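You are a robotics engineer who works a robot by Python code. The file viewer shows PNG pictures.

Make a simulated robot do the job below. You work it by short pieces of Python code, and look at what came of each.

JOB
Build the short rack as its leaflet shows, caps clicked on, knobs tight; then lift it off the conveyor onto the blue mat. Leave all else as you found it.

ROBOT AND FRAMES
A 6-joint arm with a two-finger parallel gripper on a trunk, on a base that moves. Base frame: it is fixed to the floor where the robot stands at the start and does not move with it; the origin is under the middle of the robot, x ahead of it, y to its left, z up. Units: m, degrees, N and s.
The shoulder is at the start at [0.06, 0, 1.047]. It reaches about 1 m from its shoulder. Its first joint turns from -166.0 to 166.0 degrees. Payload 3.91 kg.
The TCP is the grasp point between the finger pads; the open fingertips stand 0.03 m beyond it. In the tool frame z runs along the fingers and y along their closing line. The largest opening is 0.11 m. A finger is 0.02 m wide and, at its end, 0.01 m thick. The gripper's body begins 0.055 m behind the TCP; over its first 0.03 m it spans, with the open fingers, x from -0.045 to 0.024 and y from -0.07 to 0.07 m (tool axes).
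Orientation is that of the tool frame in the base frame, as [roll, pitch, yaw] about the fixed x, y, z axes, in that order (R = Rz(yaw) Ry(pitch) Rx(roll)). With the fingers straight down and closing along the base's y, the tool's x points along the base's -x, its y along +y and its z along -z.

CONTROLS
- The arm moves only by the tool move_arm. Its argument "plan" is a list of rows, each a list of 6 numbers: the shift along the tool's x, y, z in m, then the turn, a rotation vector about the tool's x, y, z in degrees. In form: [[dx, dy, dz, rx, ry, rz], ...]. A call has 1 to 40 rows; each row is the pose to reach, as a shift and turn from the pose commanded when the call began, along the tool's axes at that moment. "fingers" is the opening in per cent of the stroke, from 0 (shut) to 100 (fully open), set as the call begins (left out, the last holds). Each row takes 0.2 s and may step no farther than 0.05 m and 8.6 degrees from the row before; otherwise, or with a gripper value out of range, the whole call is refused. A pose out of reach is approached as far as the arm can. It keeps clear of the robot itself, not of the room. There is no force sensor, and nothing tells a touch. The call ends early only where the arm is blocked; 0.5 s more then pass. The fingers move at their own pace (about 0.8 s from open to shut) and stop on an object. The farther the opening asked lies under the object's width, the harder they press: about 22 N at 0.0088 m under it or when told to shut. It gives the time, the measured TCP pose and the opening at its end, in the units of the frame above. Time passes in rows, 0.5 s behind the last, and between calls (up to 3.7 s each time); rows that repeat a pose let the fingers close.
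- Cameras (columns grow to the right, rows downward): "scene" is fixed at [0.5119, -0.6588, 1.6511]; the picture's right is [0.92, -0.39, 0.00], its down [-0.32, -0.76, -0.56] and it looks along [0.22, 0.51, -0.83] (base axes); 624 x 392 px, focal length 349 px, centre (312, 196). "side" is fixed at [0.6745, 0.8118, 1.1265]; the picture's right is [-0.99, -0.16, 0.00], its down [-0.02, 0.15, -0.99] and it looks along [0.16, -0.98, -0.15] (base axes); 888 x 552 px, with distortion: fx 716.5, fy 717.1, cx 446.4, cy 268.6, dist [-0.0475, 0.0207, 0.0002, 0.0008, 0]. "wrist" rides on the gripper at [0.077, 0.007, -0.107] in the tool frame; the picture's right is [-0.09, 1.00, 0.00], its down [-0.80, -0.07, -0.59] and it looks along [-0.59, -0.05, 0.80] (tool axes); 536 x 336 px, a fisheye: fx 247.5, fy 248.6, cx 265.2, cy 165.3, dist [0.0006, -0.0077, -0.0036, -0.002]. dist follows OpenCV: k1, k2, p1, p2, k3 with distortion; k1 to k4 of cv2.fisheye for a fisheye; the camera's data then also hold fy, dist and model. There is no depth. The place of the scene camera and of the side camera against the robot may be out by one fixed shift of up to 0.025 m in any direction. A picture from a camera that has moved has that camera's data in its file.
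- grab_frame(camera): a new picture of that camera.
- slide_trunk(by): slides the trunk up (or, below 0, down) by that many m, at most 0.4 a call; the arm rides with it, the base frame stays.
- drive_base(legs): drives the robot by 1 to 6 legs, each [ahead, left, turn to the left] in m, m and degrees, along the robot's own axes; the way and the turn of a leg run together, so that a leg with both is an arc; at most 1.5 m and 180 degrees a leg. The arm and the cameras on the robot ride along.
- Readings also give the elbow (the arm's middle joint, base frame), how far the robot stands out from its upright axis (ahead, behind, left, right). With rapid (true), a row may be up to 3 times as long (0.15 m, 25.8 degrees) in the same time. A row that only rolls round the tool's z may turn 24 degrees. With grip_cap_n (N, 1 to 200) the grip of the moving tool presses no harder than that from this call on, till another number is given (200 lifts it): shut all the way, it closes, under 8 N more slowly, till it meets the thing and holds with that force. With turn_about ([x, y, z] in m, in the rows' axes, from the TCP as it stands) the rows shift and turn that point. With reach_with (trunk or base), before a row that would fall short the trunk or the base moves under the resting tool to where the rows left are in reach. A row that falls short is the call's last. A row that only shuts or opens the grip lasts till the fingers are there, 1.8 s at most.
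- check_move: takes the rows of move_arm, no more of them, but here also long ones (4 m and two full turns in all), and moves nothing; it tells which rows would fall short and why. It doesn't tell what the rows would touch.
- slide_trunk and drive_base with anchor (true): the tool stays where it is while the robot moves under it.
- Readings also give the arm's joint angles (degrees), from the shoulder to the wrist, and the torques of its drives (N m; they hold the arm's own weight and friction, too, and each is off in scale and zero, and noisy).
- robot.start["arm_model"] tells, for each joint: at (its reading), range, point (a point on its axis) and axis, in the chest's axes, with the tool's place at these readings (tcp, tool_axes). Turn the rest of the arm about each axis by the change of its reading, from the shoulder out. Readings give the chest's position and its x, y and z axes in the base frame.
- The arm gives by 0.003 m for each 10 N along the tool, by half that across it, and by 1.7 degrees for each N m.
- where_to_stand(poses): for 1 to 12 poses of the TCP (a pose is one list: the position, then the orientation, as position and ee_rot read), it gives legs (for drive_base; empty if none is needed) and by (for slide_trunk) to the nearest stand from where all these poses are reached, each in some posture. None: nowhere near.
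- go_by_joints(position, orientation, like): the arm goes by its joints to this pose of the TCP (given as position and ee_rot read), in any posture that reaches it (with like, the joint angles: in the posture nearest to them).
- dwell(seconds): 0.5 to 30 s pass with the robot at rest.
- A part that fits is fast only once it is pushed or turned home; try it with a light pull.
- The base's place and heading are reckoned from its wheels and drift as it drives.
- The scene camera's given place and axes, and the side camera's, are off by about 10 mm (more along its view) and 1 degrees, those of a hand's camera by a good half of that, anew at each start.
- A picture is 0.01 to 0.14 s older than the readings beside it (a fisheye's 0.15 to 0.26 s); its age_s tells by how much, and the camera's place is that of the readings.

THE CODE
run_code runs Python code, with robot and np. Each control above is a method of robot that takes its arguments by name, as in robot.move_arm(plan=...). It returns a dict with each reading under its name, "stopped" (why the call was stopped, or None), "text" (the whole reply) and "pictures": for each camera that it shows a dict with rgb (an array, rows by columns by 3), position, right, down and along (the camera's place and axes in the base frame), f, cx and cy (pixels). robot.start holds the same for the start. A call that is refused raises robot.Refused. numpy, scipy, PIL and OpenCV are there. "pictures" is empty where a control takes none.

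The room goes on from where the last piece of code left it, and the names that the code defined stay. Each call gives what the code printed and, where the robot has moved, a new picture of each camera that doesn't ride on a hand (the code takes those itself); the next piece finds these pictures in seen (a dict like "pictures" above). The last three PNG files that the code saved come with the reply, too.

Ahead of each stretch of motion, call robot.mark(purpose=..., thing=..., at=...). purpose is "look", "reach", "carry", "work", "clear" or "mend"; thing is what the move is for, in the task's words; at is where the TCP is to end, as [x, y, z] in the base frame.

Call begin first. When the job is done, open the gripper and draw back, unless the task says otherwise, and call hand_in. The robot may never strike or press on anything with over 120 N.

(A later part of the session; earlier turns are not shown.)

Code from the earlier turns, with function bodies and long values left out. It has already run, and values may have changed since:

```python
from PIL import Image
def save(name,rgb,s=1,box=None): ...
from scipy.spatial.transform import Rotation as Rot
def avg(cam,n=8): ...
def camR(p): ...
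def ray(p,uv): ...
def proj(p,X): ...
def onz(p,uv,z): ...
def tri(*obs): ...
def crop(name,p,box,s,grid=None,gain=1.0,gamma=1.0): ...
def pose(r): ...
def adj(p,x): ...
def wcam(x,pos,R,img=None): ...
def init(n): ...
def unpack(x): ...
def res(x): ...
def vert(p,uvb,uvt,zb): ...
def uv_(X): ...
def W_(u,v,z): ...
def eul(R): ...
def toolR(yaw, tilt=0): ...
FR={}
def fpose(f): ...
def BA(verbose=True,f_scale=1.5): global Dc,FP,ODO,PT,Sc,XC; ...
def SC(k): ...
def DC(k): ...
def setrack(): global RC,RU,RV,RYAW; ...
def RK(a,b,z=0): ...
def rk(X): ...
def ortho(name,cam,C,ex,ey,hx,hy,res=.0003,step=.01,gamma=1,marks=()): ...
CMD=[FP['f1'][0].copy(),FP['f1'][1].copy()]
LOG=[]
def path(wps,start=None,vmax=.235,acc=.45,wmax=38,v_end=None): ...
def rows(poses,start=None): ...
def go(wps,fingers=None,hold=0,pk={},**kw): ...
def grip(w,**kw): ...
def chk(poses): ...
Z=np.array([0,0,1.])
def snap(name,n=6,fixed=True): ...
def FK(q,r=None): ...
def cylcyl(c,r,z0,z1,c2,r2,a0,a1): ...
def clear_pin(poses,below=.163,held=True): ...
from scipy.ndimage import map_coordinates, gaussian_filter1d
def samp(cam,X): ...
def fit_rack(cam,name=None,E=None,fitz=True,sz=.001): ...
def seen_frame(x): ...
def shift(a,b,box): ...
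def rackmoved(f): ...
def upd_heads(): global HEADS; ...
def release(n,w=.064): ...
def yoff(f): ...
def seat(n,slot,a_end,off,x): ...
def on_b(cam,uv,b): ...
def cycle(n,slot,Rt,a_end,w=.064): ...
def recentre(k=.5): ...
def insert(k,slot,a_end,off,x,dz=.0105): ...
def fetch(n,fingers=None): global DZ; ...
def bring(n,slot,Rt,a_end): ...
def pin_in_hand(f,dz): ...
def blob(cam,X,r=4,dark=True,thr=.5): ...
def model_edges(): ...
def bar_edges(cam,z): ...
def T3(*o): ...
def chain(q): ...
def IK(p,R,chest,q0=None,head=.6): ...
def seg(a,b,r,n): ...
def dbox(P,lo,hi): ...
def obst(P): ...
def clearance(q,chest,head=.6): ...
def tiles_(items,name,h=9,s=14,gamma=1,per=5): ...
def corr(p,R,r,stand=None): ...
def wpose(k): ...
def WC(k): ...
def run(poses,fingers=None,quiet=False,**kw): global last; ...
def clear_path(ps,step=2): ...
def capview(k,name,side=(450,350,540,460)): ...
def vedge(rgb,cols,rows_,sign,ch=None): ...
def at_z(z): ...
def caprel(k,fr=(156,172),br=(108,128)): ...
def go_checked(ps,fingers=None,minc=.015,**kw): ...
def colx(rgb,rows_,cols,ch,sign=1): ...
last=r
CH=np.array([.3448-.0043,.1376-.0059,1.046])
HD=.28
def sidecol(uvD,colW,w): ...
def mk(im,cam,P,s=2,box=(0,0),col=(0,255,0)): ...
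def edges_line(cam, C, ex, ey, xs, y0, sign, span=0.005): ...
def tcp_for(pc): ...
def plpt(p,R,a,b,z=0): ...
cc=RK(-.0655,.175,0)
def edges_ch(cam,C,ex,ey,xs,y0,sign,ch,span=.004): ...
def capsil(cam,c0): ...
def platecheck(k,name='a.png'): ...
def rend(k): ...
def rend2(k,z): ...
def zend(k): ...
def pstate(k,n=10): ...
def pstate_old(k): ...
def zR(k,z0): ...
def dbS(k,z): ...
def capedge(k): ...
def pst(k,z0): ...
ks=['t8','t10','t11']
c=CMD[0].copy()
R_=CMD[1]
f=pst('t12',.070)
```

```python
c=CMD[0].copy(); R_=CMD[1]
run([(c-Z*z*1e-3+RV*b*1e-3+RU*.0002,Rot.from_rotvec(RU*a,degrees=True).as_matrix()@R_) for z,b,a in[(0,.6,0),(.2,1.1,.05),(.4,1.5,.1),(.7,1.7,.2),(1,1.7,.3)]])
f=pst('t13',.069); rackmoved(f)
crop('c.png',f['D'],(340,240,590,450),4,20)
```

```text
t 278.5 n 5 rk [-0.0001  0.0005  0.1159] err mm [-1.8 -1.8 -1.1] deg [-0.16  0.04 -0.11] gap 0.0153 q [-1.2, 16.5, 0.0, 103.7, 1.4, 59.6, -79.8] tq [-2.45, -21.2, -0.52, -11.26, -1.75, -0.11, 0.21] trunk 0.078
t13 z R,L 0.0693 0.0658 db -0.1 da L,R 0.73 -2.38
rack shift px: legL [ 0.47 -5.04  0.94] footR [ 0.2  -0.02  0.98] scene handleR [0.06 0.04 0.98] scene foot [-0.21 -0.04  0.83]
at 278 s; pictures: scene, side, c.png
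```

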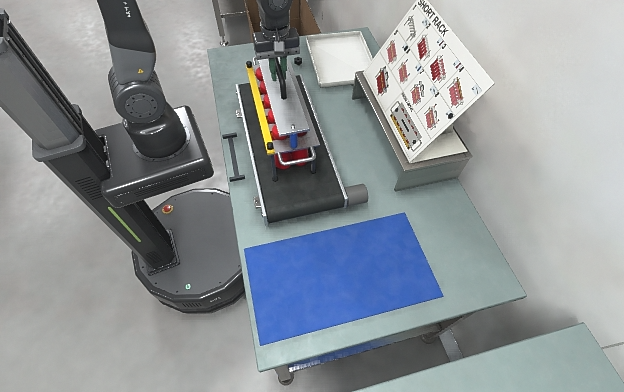

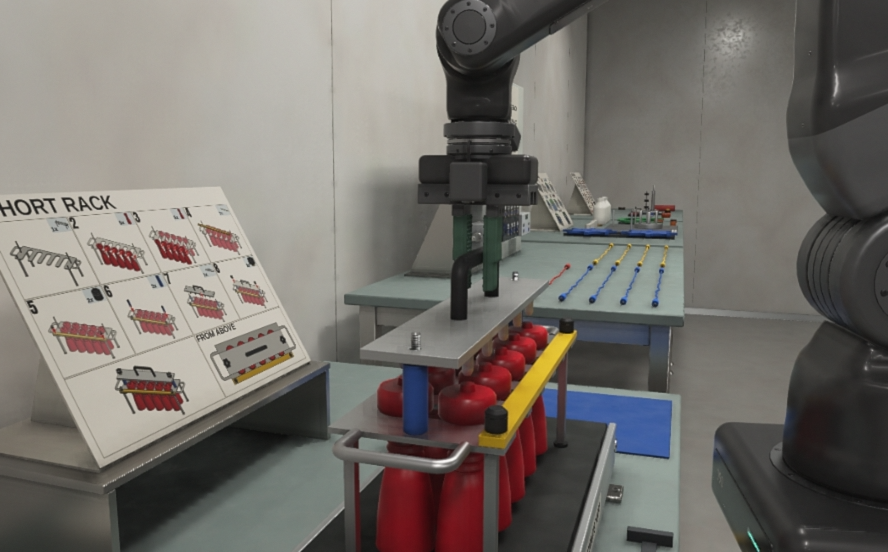

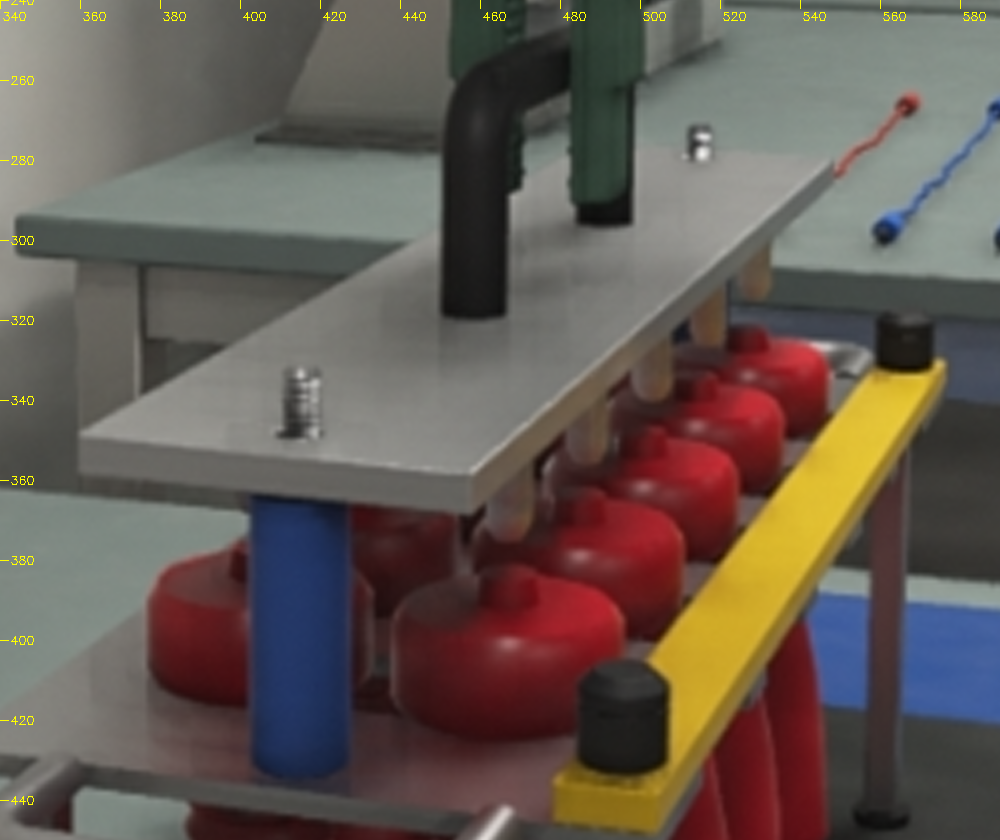

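```python
c=CMD[0].copy(); R_=CMD[1]
go([(c-Z*.0045-RV*.0008,Rot.from_rotvec(RU*.4,degrees=True).as_matrix()@R_,0,.015)])
f=pst('t14',.065); rackmoved(f)
crop('c.png',f['D'],(340,240,590,450),4,20)
# knobs, from the pictures I have
ims=[]
for nm,P in(('knob2',RK(.152,.434,-.183)),('knob1',RK(.112,.571,-.183))):
    ims.append(np.hstack([ortho(None,c_,P,RU,-RV,.035,.035,res=.0002,gamma=.6,marks=[(0,0)])[0] for c_ in[WC('m1'),WC('m2'),SC('t14')]]))
Image.fromarray(np.vstack(ims)).save('a.png')
```

```text
t 279.1 n 2 rk [-0.001   0.0005  0.1128] err mm [-2.5 -0.9  0.3] deg [-0.09 -0.17 -0.22] gap 0.0153 q [-1.0, 16.8, 0.0, 104.0, 2.0, 58.9, -80.4] tq [-2.01, -19.84, -0.38, -10.28, -1.42, -0.09, 0.09] trunk 0.078
t14 z R,L 0.0635 0.0633 db 1.08 da L,R 0.38 0.46
rack shift px: legL [ 0.5  -5.13  0.94] footR [ 0.2  -0.02  0.98] scene handleR [0.06 0.05 0.98] scene foot [-0.21 -0.03  0.83]
at 279 s; pictures: scene, side, c.png, a.png
```

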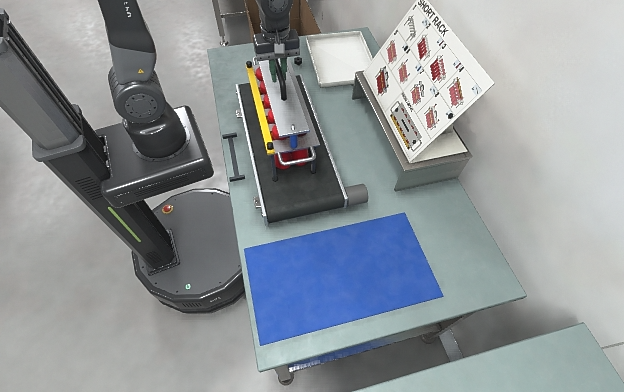

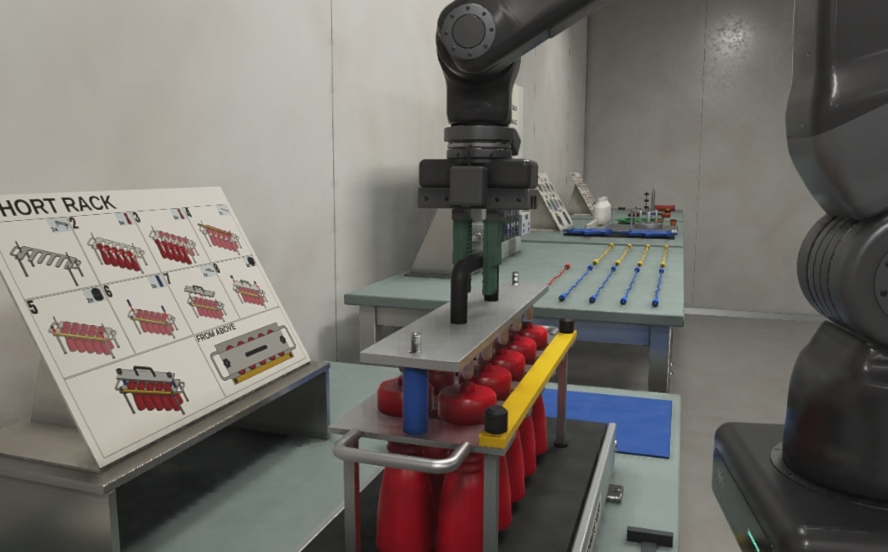

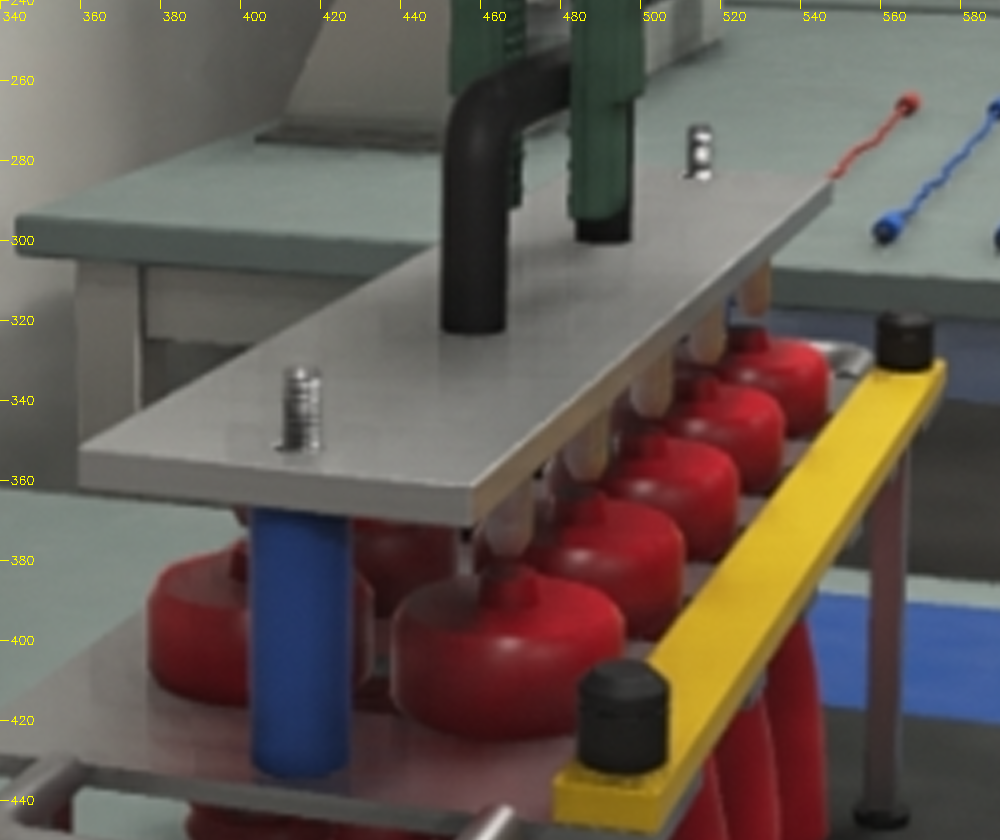

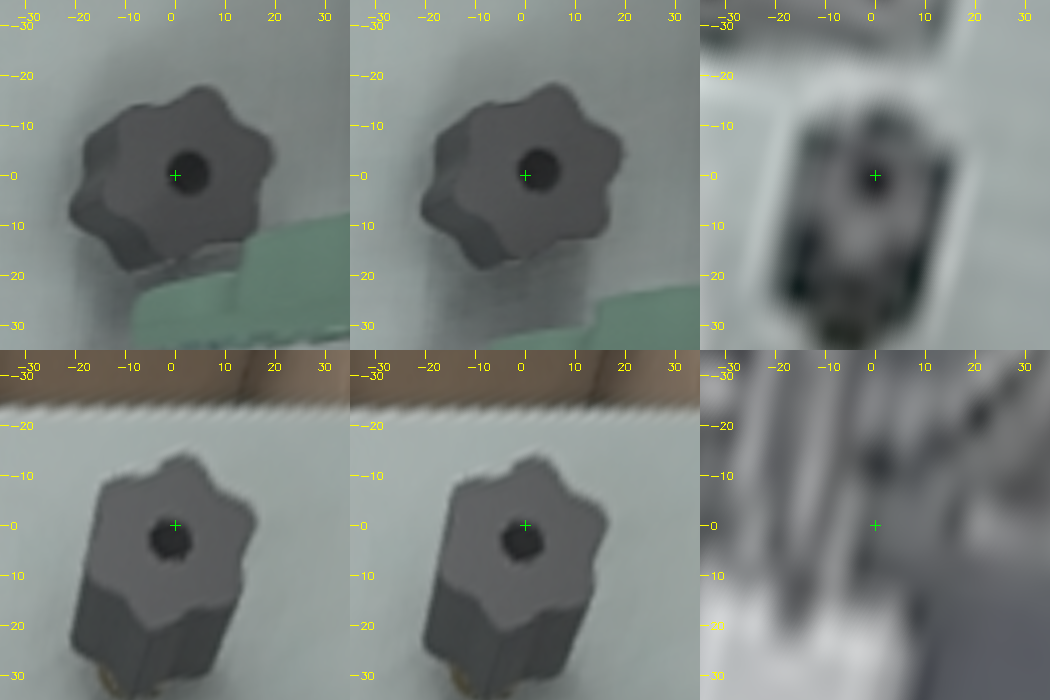

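```python
robot.mark(purpose='clear',thing='top plate',at=RK(0,.0,.175).tolist())
grip(.046)
K2=RK(.1535,.4342,-.1828); K1=RK(.1113,.5690,-.1828)
robot.mark(purpose='reach',thing='star knob 1',at=(K2+Z*.012).tolist())
Rk=toolR(RYAW+196)
c=CMD[0].copy(); R_=toolR(RYAW+90)
ps=path([(c+Z*.075,R_,.04,.15),(RK(.135,.40,.17),toolR(RYAW+188),.12),(K2+Z*.052,Rk,0,.18)],wmax=42)
q=last['joint angles']
for p,R in ps:
    q,e=IK(p,R,CH,q,HD); print(rk(p).round(3),np.round(q,0))
print(len(ps),chk(ps),clear_path(ps))
```

```text
t 279.8 n 1 rk [-0.0002 -0.0002  0.1113] err mm [-1.9 -1.7 -1.2] deg [0.04 0.01 0.19] gap 0.0455 q [-1.0, 17.0, 0.0, 104.1, 2.0, 58.7, -80.4] tq [-2.1, -17.74, -0.42, -7.66, -1.19, -0.02, 0.14] trunk 0.078
[0.001 0.002 0.125] [ -1.  16.   0. 103.   2.  61. -80.]
[0.001 0.002 0.153] [ -1.  14.   0. 100.   1.  66. -79.]
[0.005 0.013 0.179] [ -3.  12.   0.  97.   0.  70. -77.]
[0.01  0.027 0.185] [ -5.  13.   0.  96.   0.  72. -80.]
[0.019 0.053 0.185] [ -9.  14.   0.  94.   0.  72. -84.]
[0.03  0.087 0.184] [-13.  16.   0.  91.   0.  72. -89.]
[0.041 0.12  0.182] [-17.  19.   0.  89.   0.  72. -93.]
[0.052 0.154 0.181] [-20.  22.   0.  85.   0.  73. -98.]
[0.064 0.188 0.179] [ -23.   25.    0.   81.    0.   74. -104.]
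[0.075 0.221 0.178] [ -25.   28.    0.   77.    0.   75. -109.]
[0.086 0.255 0.176] [ -28.   31.    0.   73.    0.   76. -115.]
[0.097 0.288 0.175] [ -30.   35.    0.   67.    0.   78. -121.]
[0.108 0.318 0.171] [ -31.   38.    0.   62.    0.   80. -128.]
[0.116 0.343 0.163] [ -33.   41.    0.   59.    0.   80. -135.]
[0.123 0.363 0.151] [ -34.   44.    0.   56.    0.   81. -142.]
[0.13  0.384 0.132] [ -35.   47.    0.   53.    0.   80. -145.]
[0.137 0.401 0.102] [ -35.   51.    0.   51.    0.   78. -145.]
[0.141 0.411 0.068] [ -36.   54.    0.   51.    0.   75. -146.]
[0.143 0.416 0.033] [ -36.   57.    0.   52.    0.   72. -146.]
[ 0.146  0.42  -0.002] [ -36.   60.    0.   52.    0.   68. -147.]
[ 0.148  0.424 -0.037] [ -36.   63.    0.   52.    0.   66. -148.]
[ 0.15   0.428 -0.072] [ -36.   66.    0.   51.    0.   63. -149.]
[ 0.152  0.431 -0.104] [ -36.   69.    0.   50.    0.   61. -150.]
[ 0.153  0.433 -0.123] [ -36.   71.    0.   49.    0.   60. -150.]
[ 0.154  0.434 -0.131] [ -36.   72.    0.   49.    0.   59. -150.]
25 every row is in reach [(0.092, ('hand', 'conv')), (0.131, ('hand', 'table')), (0.137, ('wrist', 'conv'))]
at 280 s; pictures: scene, side
```

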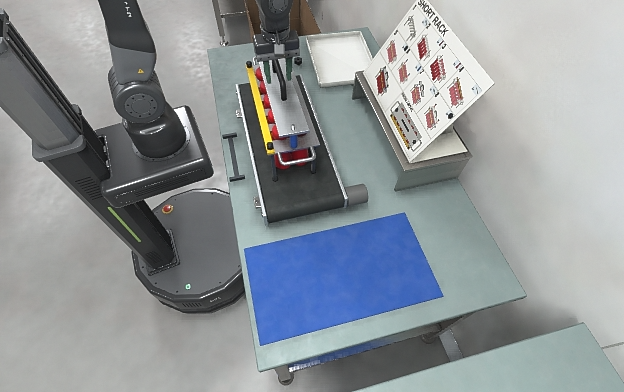

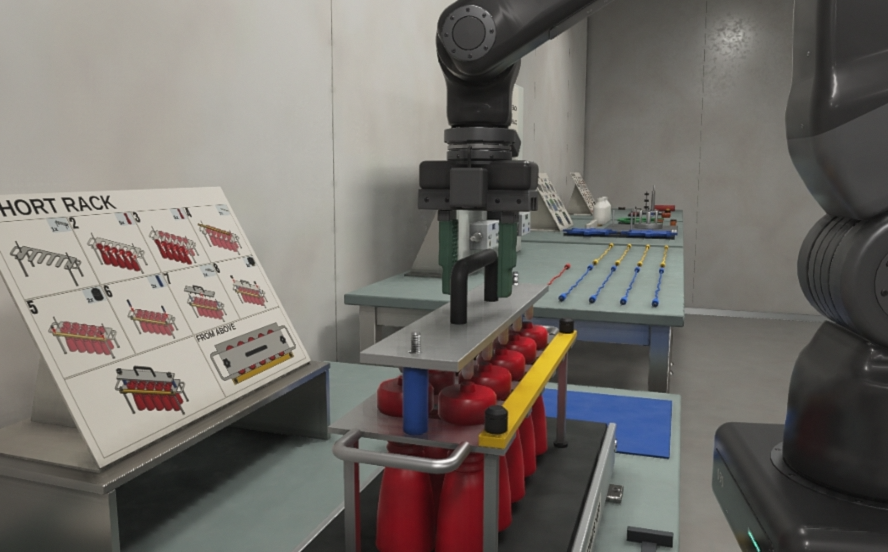

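```python
go_checked(ps,fingers=.052)
f=snap('n1'); w=WC('n1')
im=crop(None,f['W'],(0,0,536,336),2); mk(im,w,[K2,K1]); Image.fromarray(im).save('a.png')
ims=[np.hstack([ortho(None,w,P,RU,-RV,.035,.035,res=.00014,gamma=.6,marks=[(0,0)],step=.005)[0] for P in(K2,K1)])]
Image.fromarray(np.vstack(ims)).save('b.png')
```

```text
25 every row is in reach [(0.092, ('hand', 'conv')), (0.131, ('hand', 'table')), (0.137, ('wrist', 'conv'))]
t 286.0 n 25 rk [ 0.1544  0.4328 -0.1288] err mm [ 0.7 -1.6  2. ] deg [ 0.1   0.01 -0.2 ] gap 0.0516 q [-36.1, 71.5, 0.0, 49.2, 0.1, 59.1, -150.1] tq [-1.61, -42.78, -0.77, -8.32, -1.28, 0.07, 0.1] trunk 0.078
at 286 s; pictures: scene, side, a.png, b.png
```

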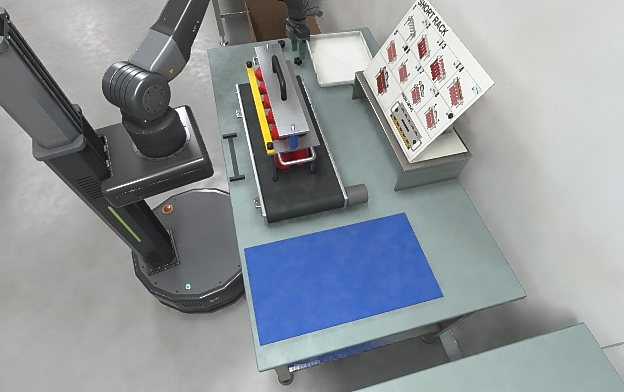

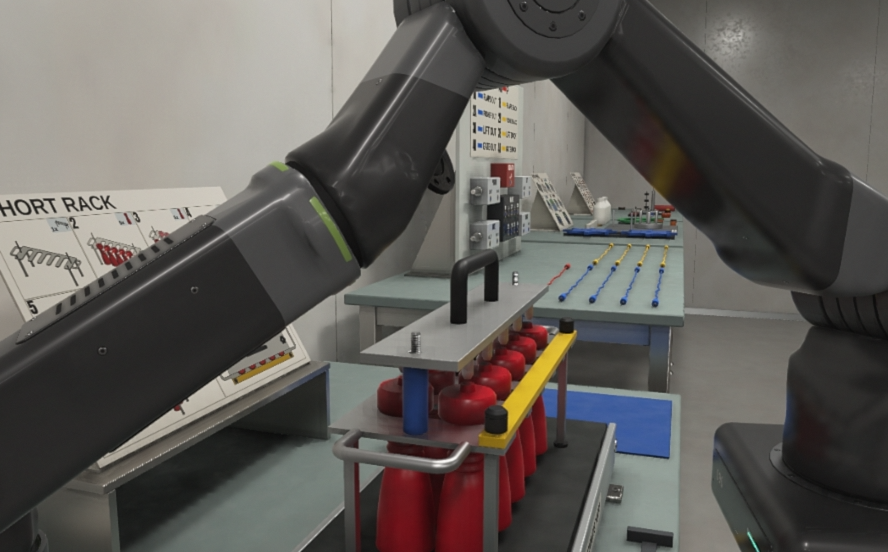

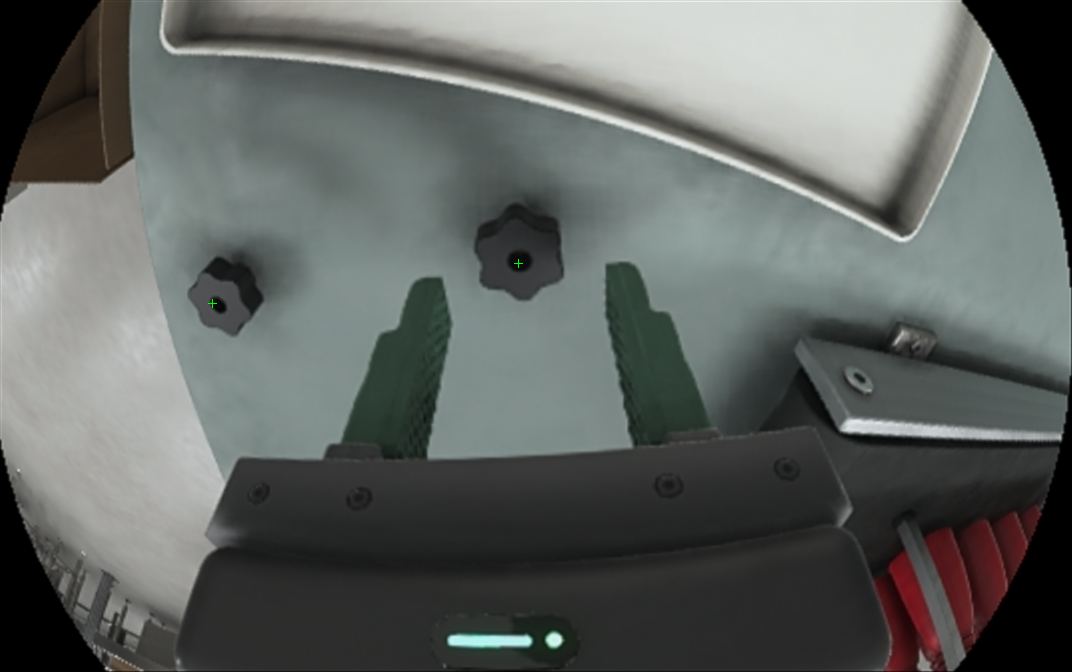

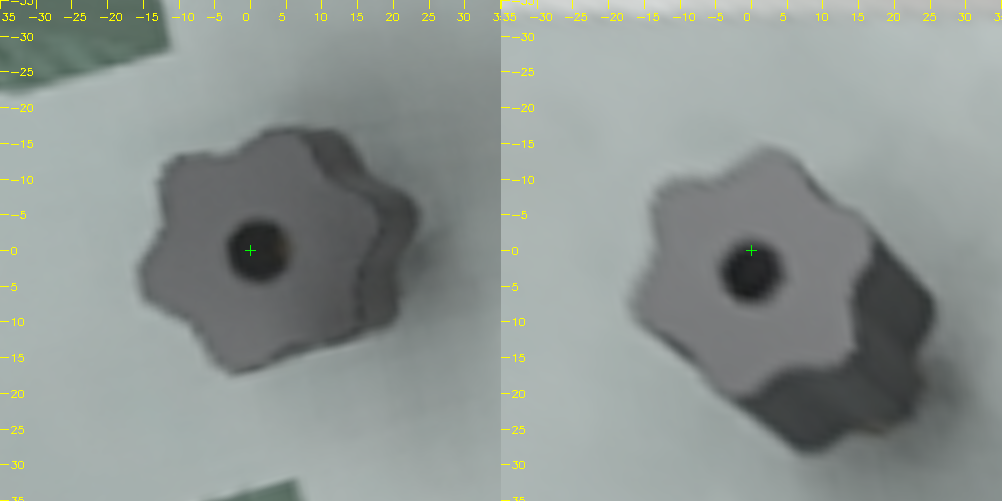

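```python
K2=RK(.1547,.4342,-.1828); K1=RK(.1113,.5670,-.1828)
e=LOG[-1][3]
Rk=toolR(RYAW+195.3)
go([(K2+Z*.0125-e*np.array([.8,.8,.6]),Rk,0,.09)])
fo=snap('n2o')
grip(0)
f=snap('n2'); w=WC('n2'); p,R=wpose('n2')
im=crop(None,f['W'],(190,90,340,220),6); mk(im,w,[K2,p,p+R[:,2]*.0125],6,(190,90)); Image.fromarray(im).save('a.png')
ortho('b.png',w,K2,-R[:,0],R[:,1],.035,.035,res=.00014,gamma=.6,marks=[(0,0)],step=.005)
print(R.T@(K2-p))
```

```text
t 287.3 n 4 rk [ 0.1549  0.4342 -0.1713] err mm [ 0.7 -1.3  0.2] deg [-0.21  0.08 -0.1 ] gap 0.0516 q [-36.3, 75.8, 0.0, 47.5, 0.0, 56.7, -149.5] tq [-1.62, -43.36, -0.64, -8.08, -1.17, 0.13, 0.08] trunk 0.078
t 288.4 n 1 rk [ 0.1552  0.4347 -0.1719] err mm [ 1.1 -0.8 -0.4] deg [-0.07 -0.31  0.  ] gap 0.0305 q [-36.4, 75.6, 0.0, 47.9, -0.3, 56.2, -149.2] tq [-1.76, -43.03, -0.71, -7.92, -1.14, 0.02, 0.14] trunk 0.078
[-0.0006 -0.0003  0.0119]
at 288 s; pictures: scene, side, a.png, b.png
```

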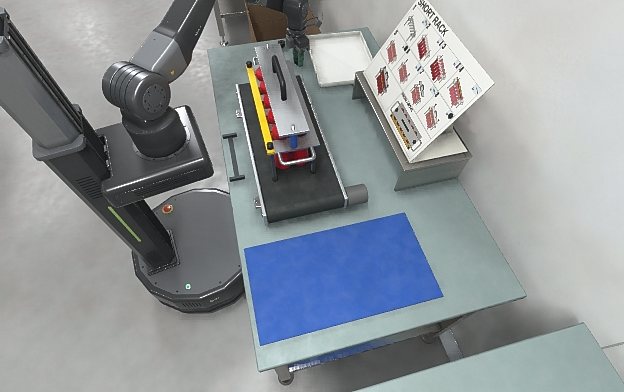

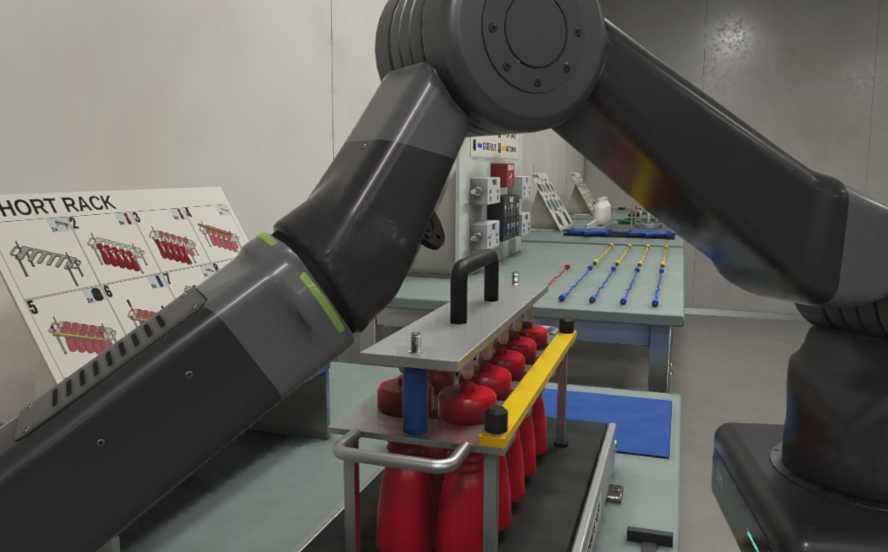

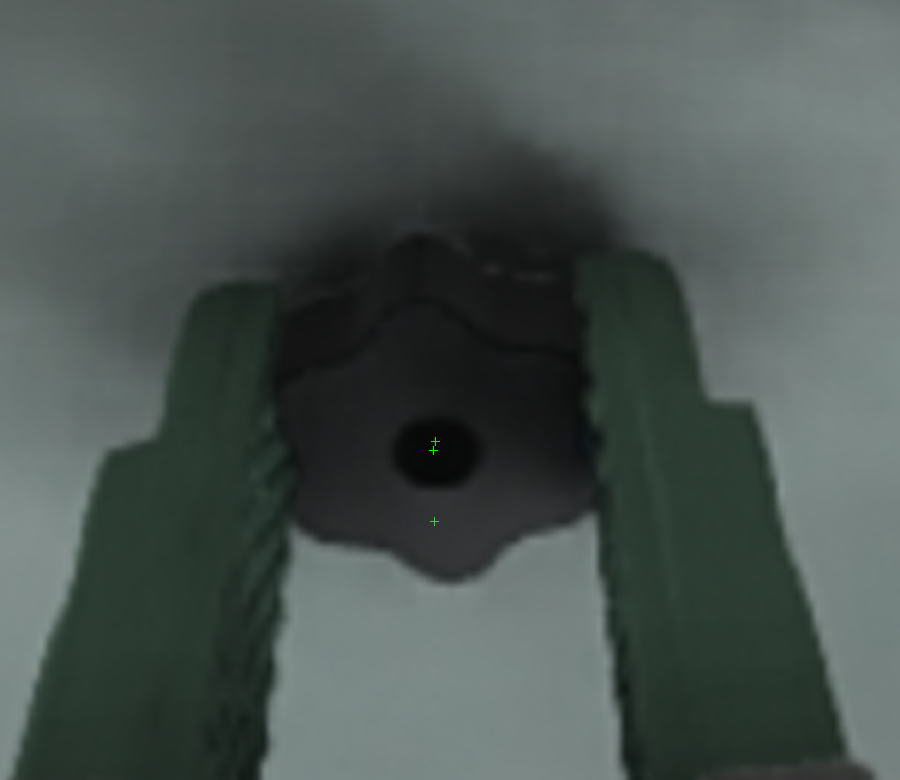

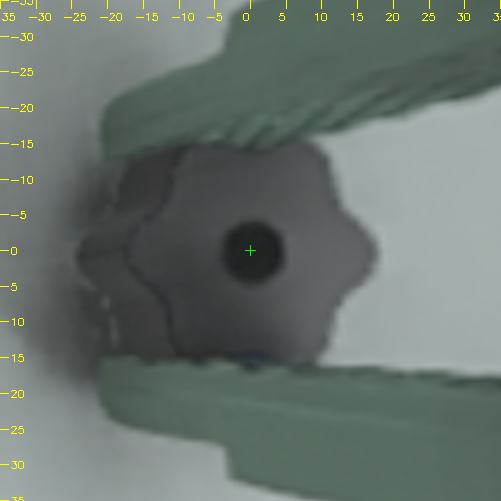

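```python
KO=np.array([-.0010,0,0]); KB=.0365
SL=RK(-.0006,.1748,0); SR=RK(-.0006,-.1748,0)
Rs=toolR(RYAW+200)
hov=SL+Z*(.0795+KB+.008)-Rs@KO
robot.mark(purpose='carry',thing='star knob 1',at=(hov-Z*.012).tolist())
c=CMD[0].copy()
ps=path([(c+Z*.04,None,.02,.12),(RK(.12,.385,.16),None,.12),(hov+Z*.036,Rs,.03),(hov+RU*.0015,Rs,0,.08)])
print([rk(p).round(3) for p,R in ps][-12:])
go_checked(ps)
f=snap('n3'); w=WC('n3'); D=DC('n3'); p,R=wpose('n3')
im=crop(None,f['W'],(190,70,340,220),6); mk(im,w,[SL+Z*.0795,SL+Z*.064,p+R@(KO+[0,0,.0119]),p+R@(KO+[0,0,KB])],6,(190,70)); Image.fromarray(im).save('a.png')
im=crop(None,D,(375,270,455,365),10,10); mk(im,D,[SL+Z*.0795,p+R@(KO+[0,0,KB])],10,(375,270)); Image.fromarray(im).save('b.png')
```

```text
[array([0.136, 0.409, 0.021]), array([0.13 , 0.4  , 0.066]), array([0.119, 0.382, 0.108]), array([0.102, 0.353, 0.139]), array([0.081, 0.316, 0.156]), array([0.058, 0.276, 0.16 ]), array([0.035, 0.237, 0.16 ]), array([0.019, 0.207, 0.16 ]), array([0.008, 0.188, 0.157]), array([0.003, 0.178, 0.147]), array([0.002, 0.175, 0.132]), array([0.002, 0.175, 0.124])]
17 every row is in reach [(0.077, ('hand', 'conv')), (0.098, ('hand', 'studs')), (0.103, ('hand', 'table'))]
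t 292.1 n 17 rk [0.0008 0.1722 0.1241] err mm [-1.5 -2.7  0.1] deg [ 0.25 -0.26 -0.3 ] gap 0.0305 q [-25.8, 20.6, 0.0, 97.1, 0.0, 61.9, -164.4] tq [-1.95, -21.5, -0.38, -8.61, -1.31, -0.01, 0.16] trunk 0.078
at 292 s; pictures: scene, side, a.png, b.png
```

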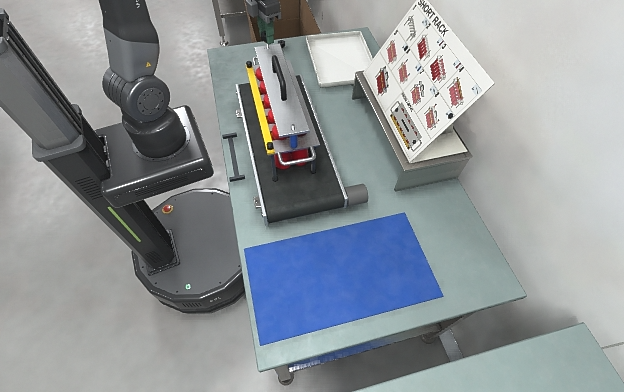

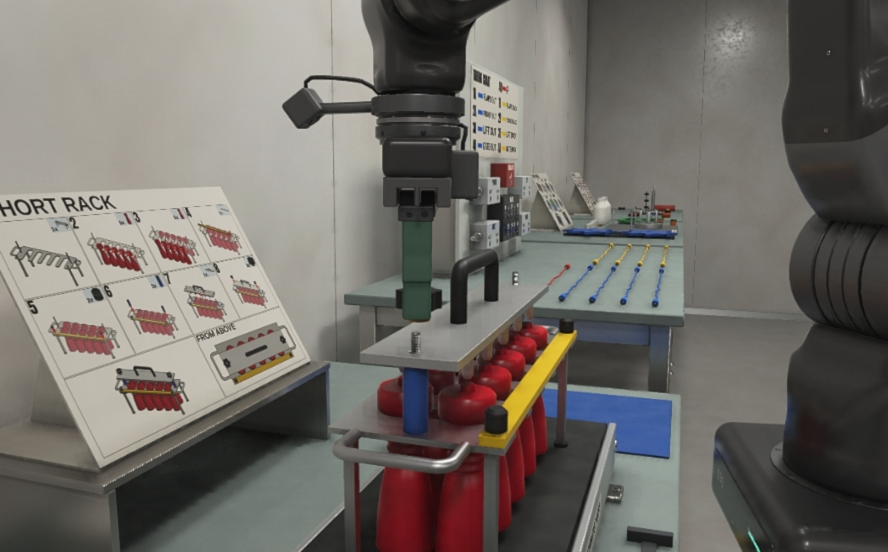

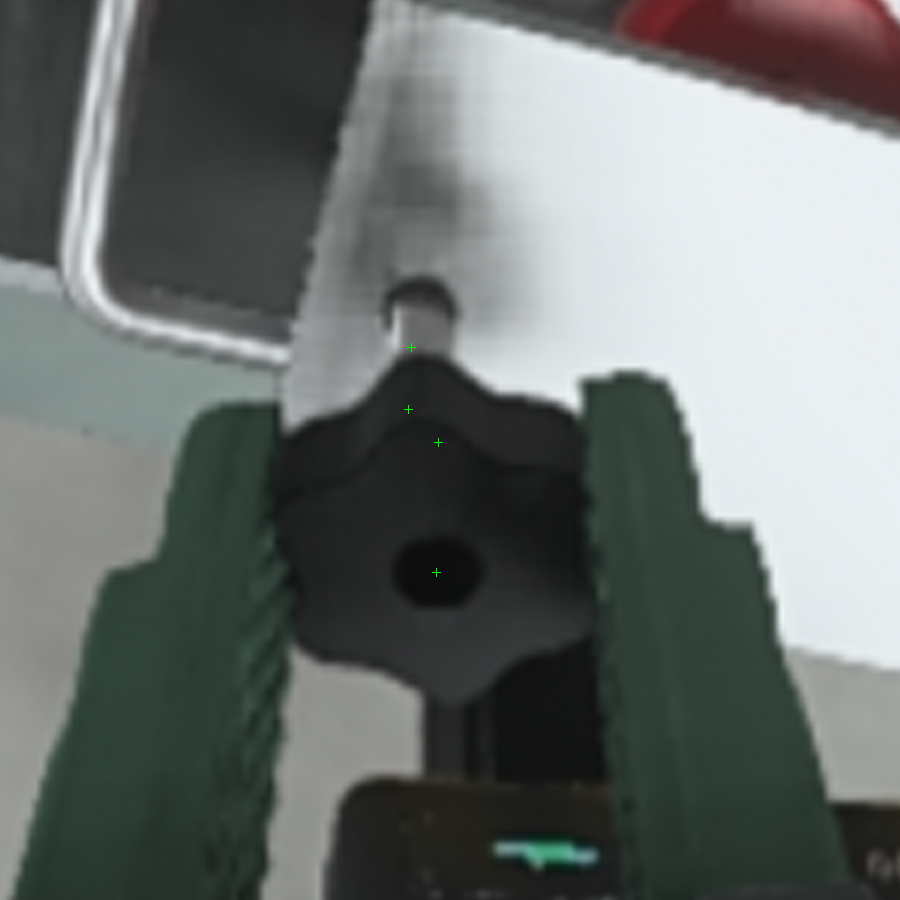

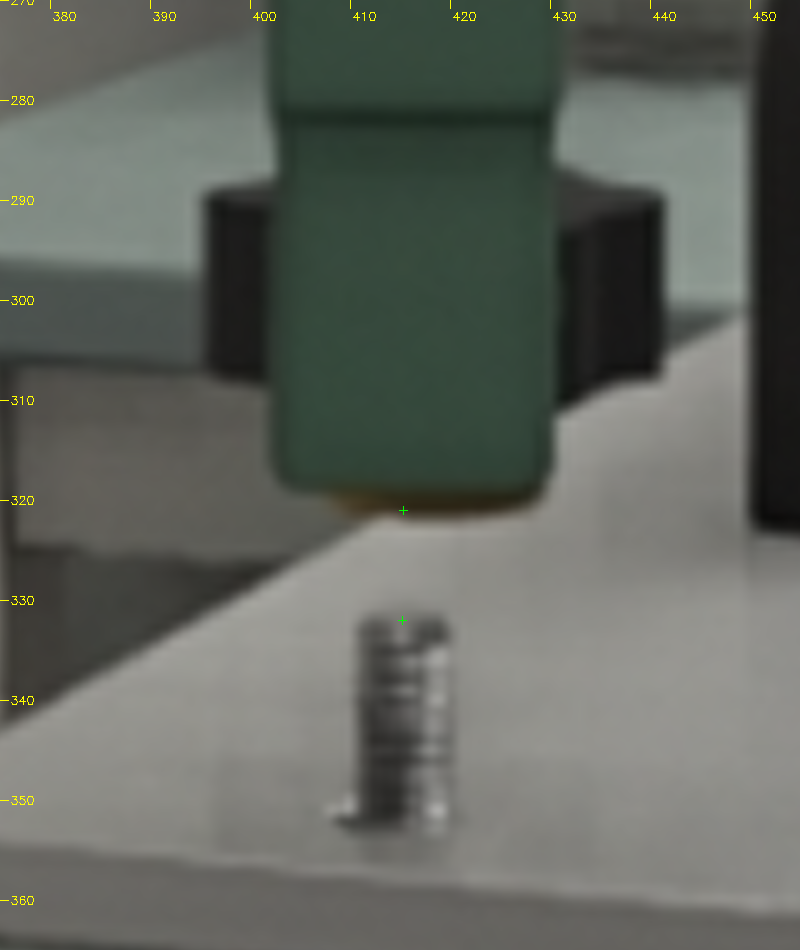

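```python
print('knob top, bottom by side cam',on_b(D,(418.4,289.6),.174),on_b(D,(418.4,319.6),.174),'stud',on_b(D,(415.4,333),.1748))
kt=p+R@(KO+[0,0,.0119]); print('reckoned knob top',rk(kt))
a=ortho(None,w,SL+Z*.0637,RU,-RV,.025,.025,res=.0001,step=.005,marks=[(0,0)],gamma=.8)[0]
b=ortho(None,w,kt,RU,-RV,.025,.025,res=.0001,step=.005,marks=[(0,0)],gamma=.5)[0]
Image.fromarray(np.hstack([a,b])).save('a.png')
print(rk(w['position']))
```

```text
knob top, bottom by side cam [-0.003   0.174   0.1129] [-0.0029  0.174   0.0894] stud [-0.0007  0.1748  0.0788]
reckoned knob top [0.0005 0.1713 0.112 ]
[0.0869 0.1923 0.2316]
at 292 s; pictures: a.png
```

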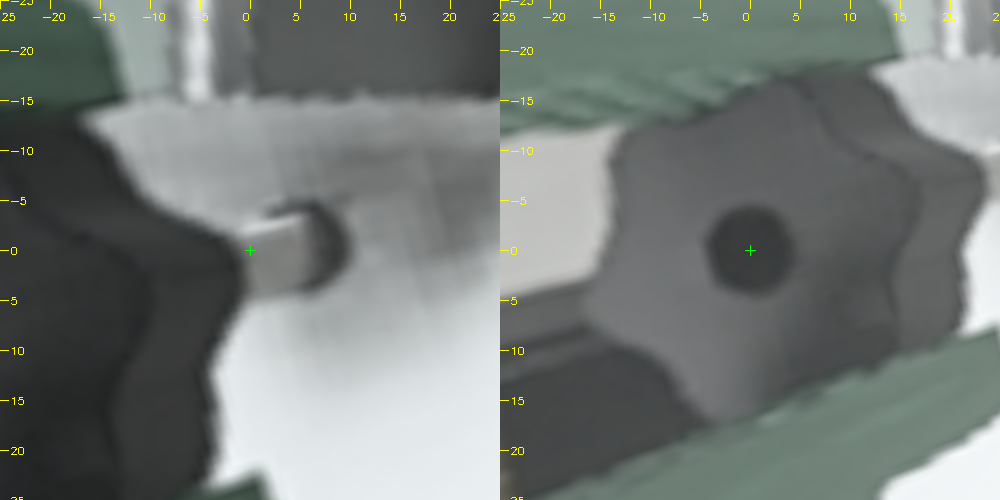

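```python
c=CMD[0]+RU*.0019+RV*.0032
go([(c-Z*.002,None,.001,.03),(c-Z*.0055,None,0,.03)])
def knobview(k,S0_,box,KO=KO):
    f=snap(k); w=WC(k); D=DC(k); p,R=wpose(k); kt=p+R@(KO+[0,0,.0119]); print('reckoned knob top rel stud mm',((rk(kt)-rk(S0_))*1e3).round(1))
    a=ortho(None,w,S0_+Z*.0637,RU,-RV,.025,.025,res=.0001,step=.005,marks=[(0,0)],gamma=.8)[0]
    b=ortho(None,w,kt,RU,-RV,.025,.025,res=.0001,step=.005,marks=[(0,0)],gamma=.5)[0]
    Image.fromarray(np.hstack([a,b])).save('a.png')
    crop('b.png',D,box,10 if box[2]-box[0]>70 else 14,10,gamma=.8)
    return f
f=knobview('n4',SL,(375,270,455,365))
```

```text
t 292.8 n 2 rk [0.002  0.1765 0.1186] err mm [-2.  -1.5  0.1] deg [ 0.25 -0.26 -0.3 ] gap 0.0305 q [-26.2, 21.4, 0.0, 97.0, -0.1, 61.2, -164.0] tq [-1.78, -21.27, -0.36, -8.2, -1.17, -0.07, 0.1] trunk 0.078
reckoned knob top rel stud mm [  2.2   1.  107.3]
at 293 s; pictures: scene, side, a.png, b.png
```

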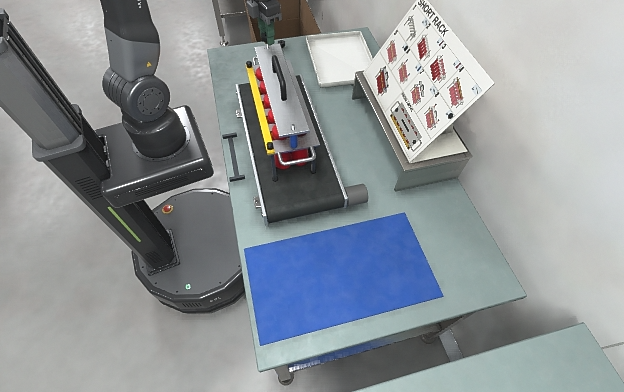

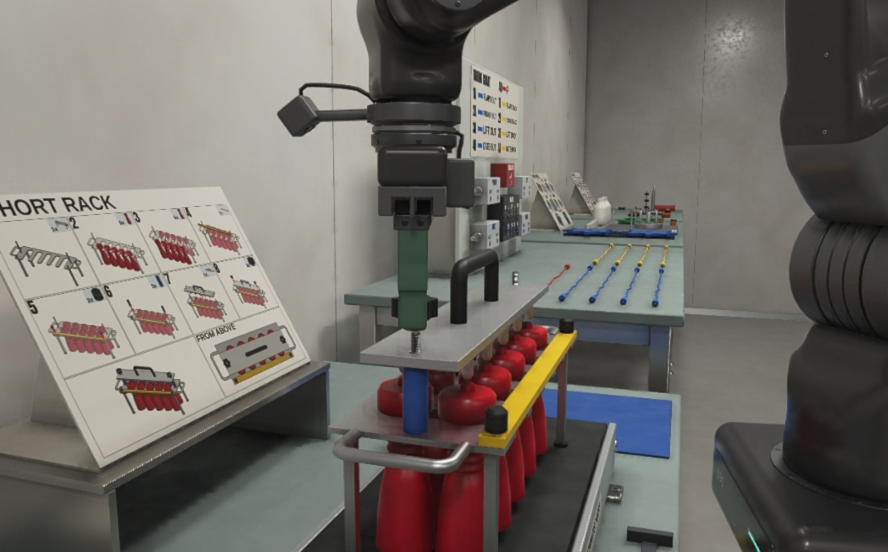

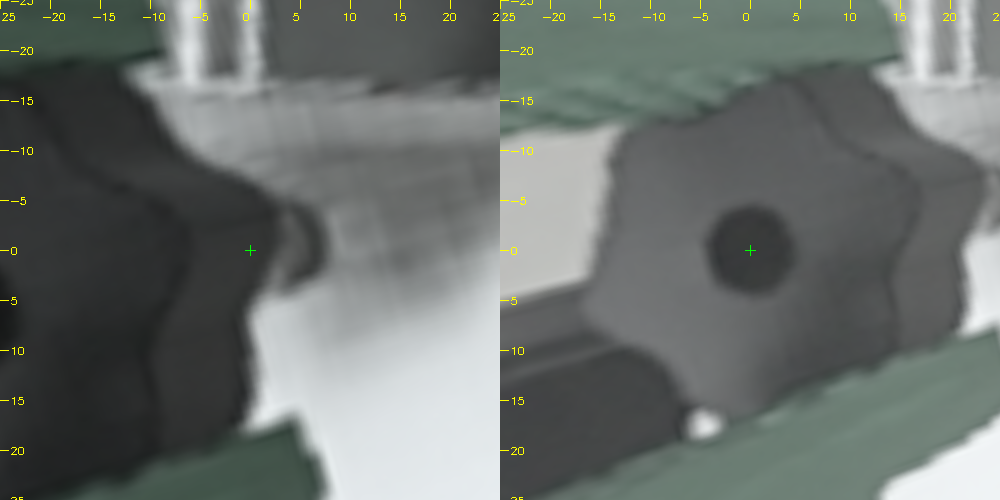

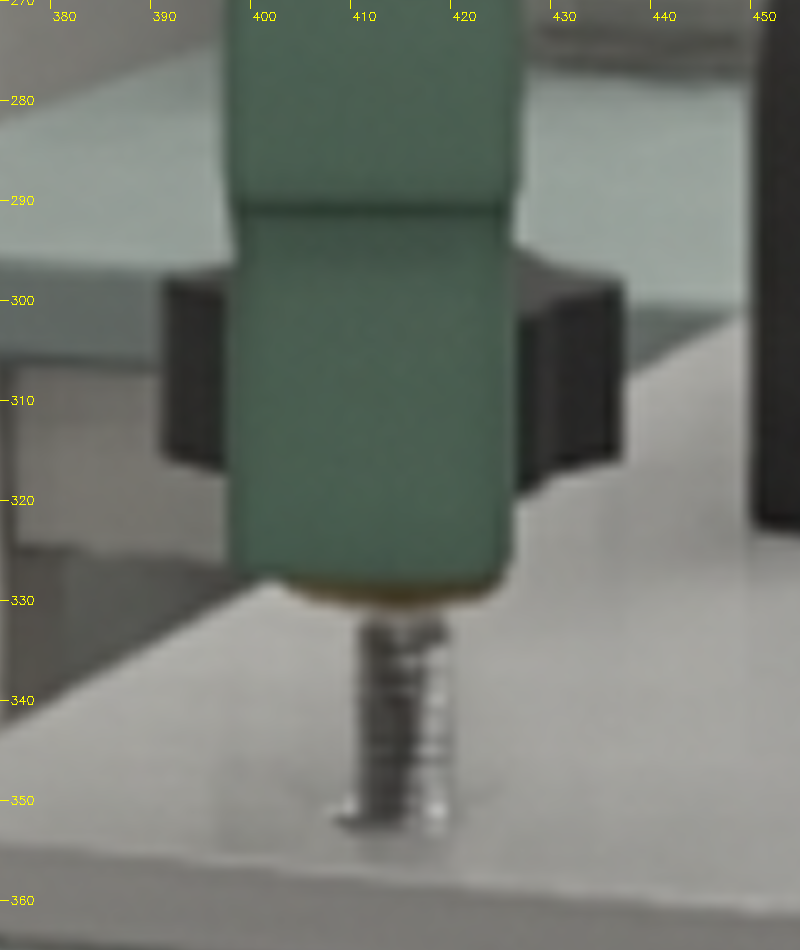

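```python
c=CMD[0]-RU*.0004-RV*.0007; R_=CMD[1]
run([(c-Z*z*1e-3,R_) for z in(.3,1.5,3.5,5.5,7)])
f=knobview('n5',SL,(375,270,455,365)); rackmoved(f)
```

```text
t 294.1 n 5 rk [0.0008 0.1773 0.112 ] err mm [-2.6  0.1  0.5] deg [ 0.15 -0.28 -0.3 ] gap 0.0305 q [-26.3, 21.9, 0.0, 97.7, -0.2, 59.9, -163.8] tq [-2.72, -20.45, -0.47, -8.11, -0.82, -0.07, 0.16] trunk 0.078
reckoned knob top rel stud mm [  1.1   0.5 100.2]
rack shift px: legL [ 0.5  -4.31  0.94] footR [ 0.21 -0.02  0.98] scene handleR [0.05 0.05 0.98] scene foot [-0.21 -0.03  0.83]
at 294 s; pictures: scene, side, a.png, b.png
```

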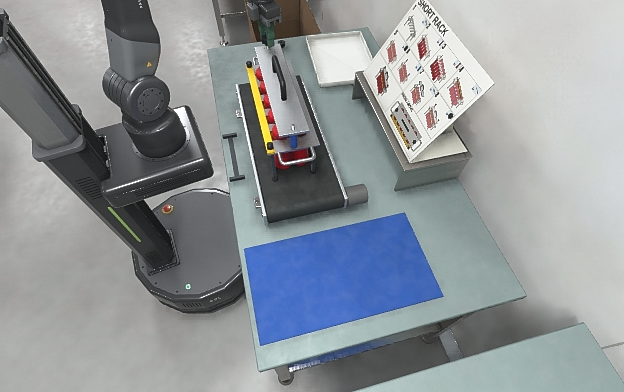

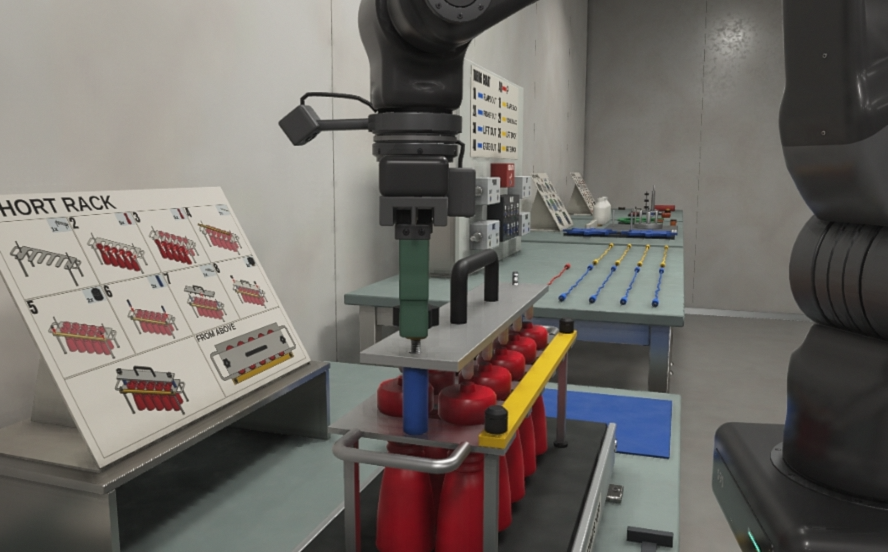

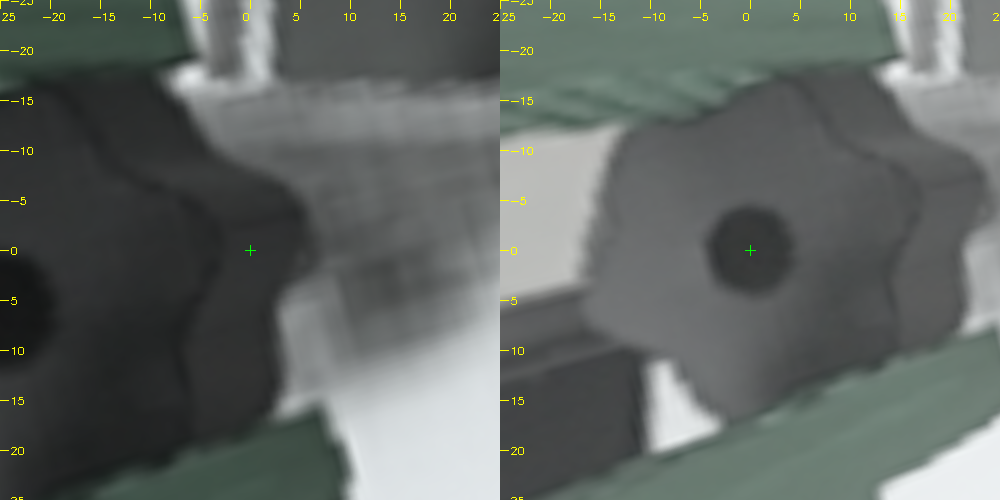

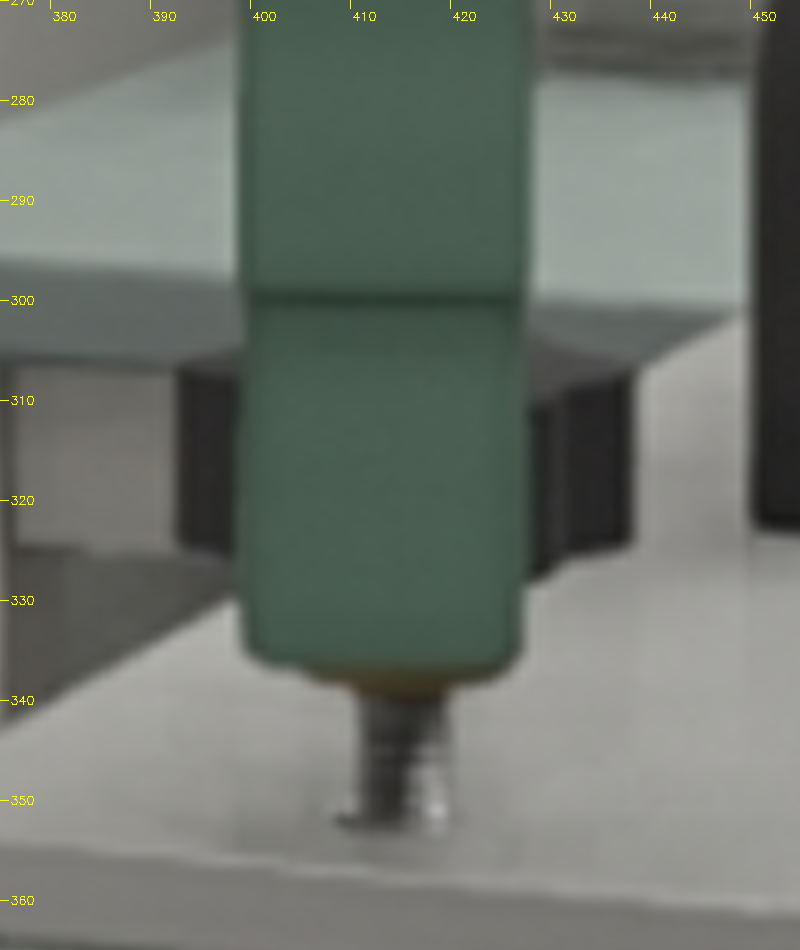

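```python
go([(CMD[0]-Z*.005,None,0,.012)])
f=knobview('n6',SL,(375,270,455,365)); rackmoved(f)
```

```text
t 295.8 n 3 rk [0.0016 0.1751 0.1056] err mm [-2.1 -2.2 -0.9] deg [ 0.12 -0.08 -0.2 ] gap 0.0305 q [-26.1, 22.6, 0.0, 98.0, -0.1, 59.2, -164.0] tq [-2.2, -21.6, -0.51, -10.31, -1.25, -0.95, 0.14] trunk 0.078
reckoned knob top rel stud mm [ 2.  -0.3 94.3]
rack shift px: legL [ 0.92 -4.84  0.94] footR [ 0.17 -0.07  0.98] scene handleR [0.04 0.01 0.99] scene foot [-0.2  -0.1   0.84]
at 296 s; pictures: scene, side, a.png, b.png
```

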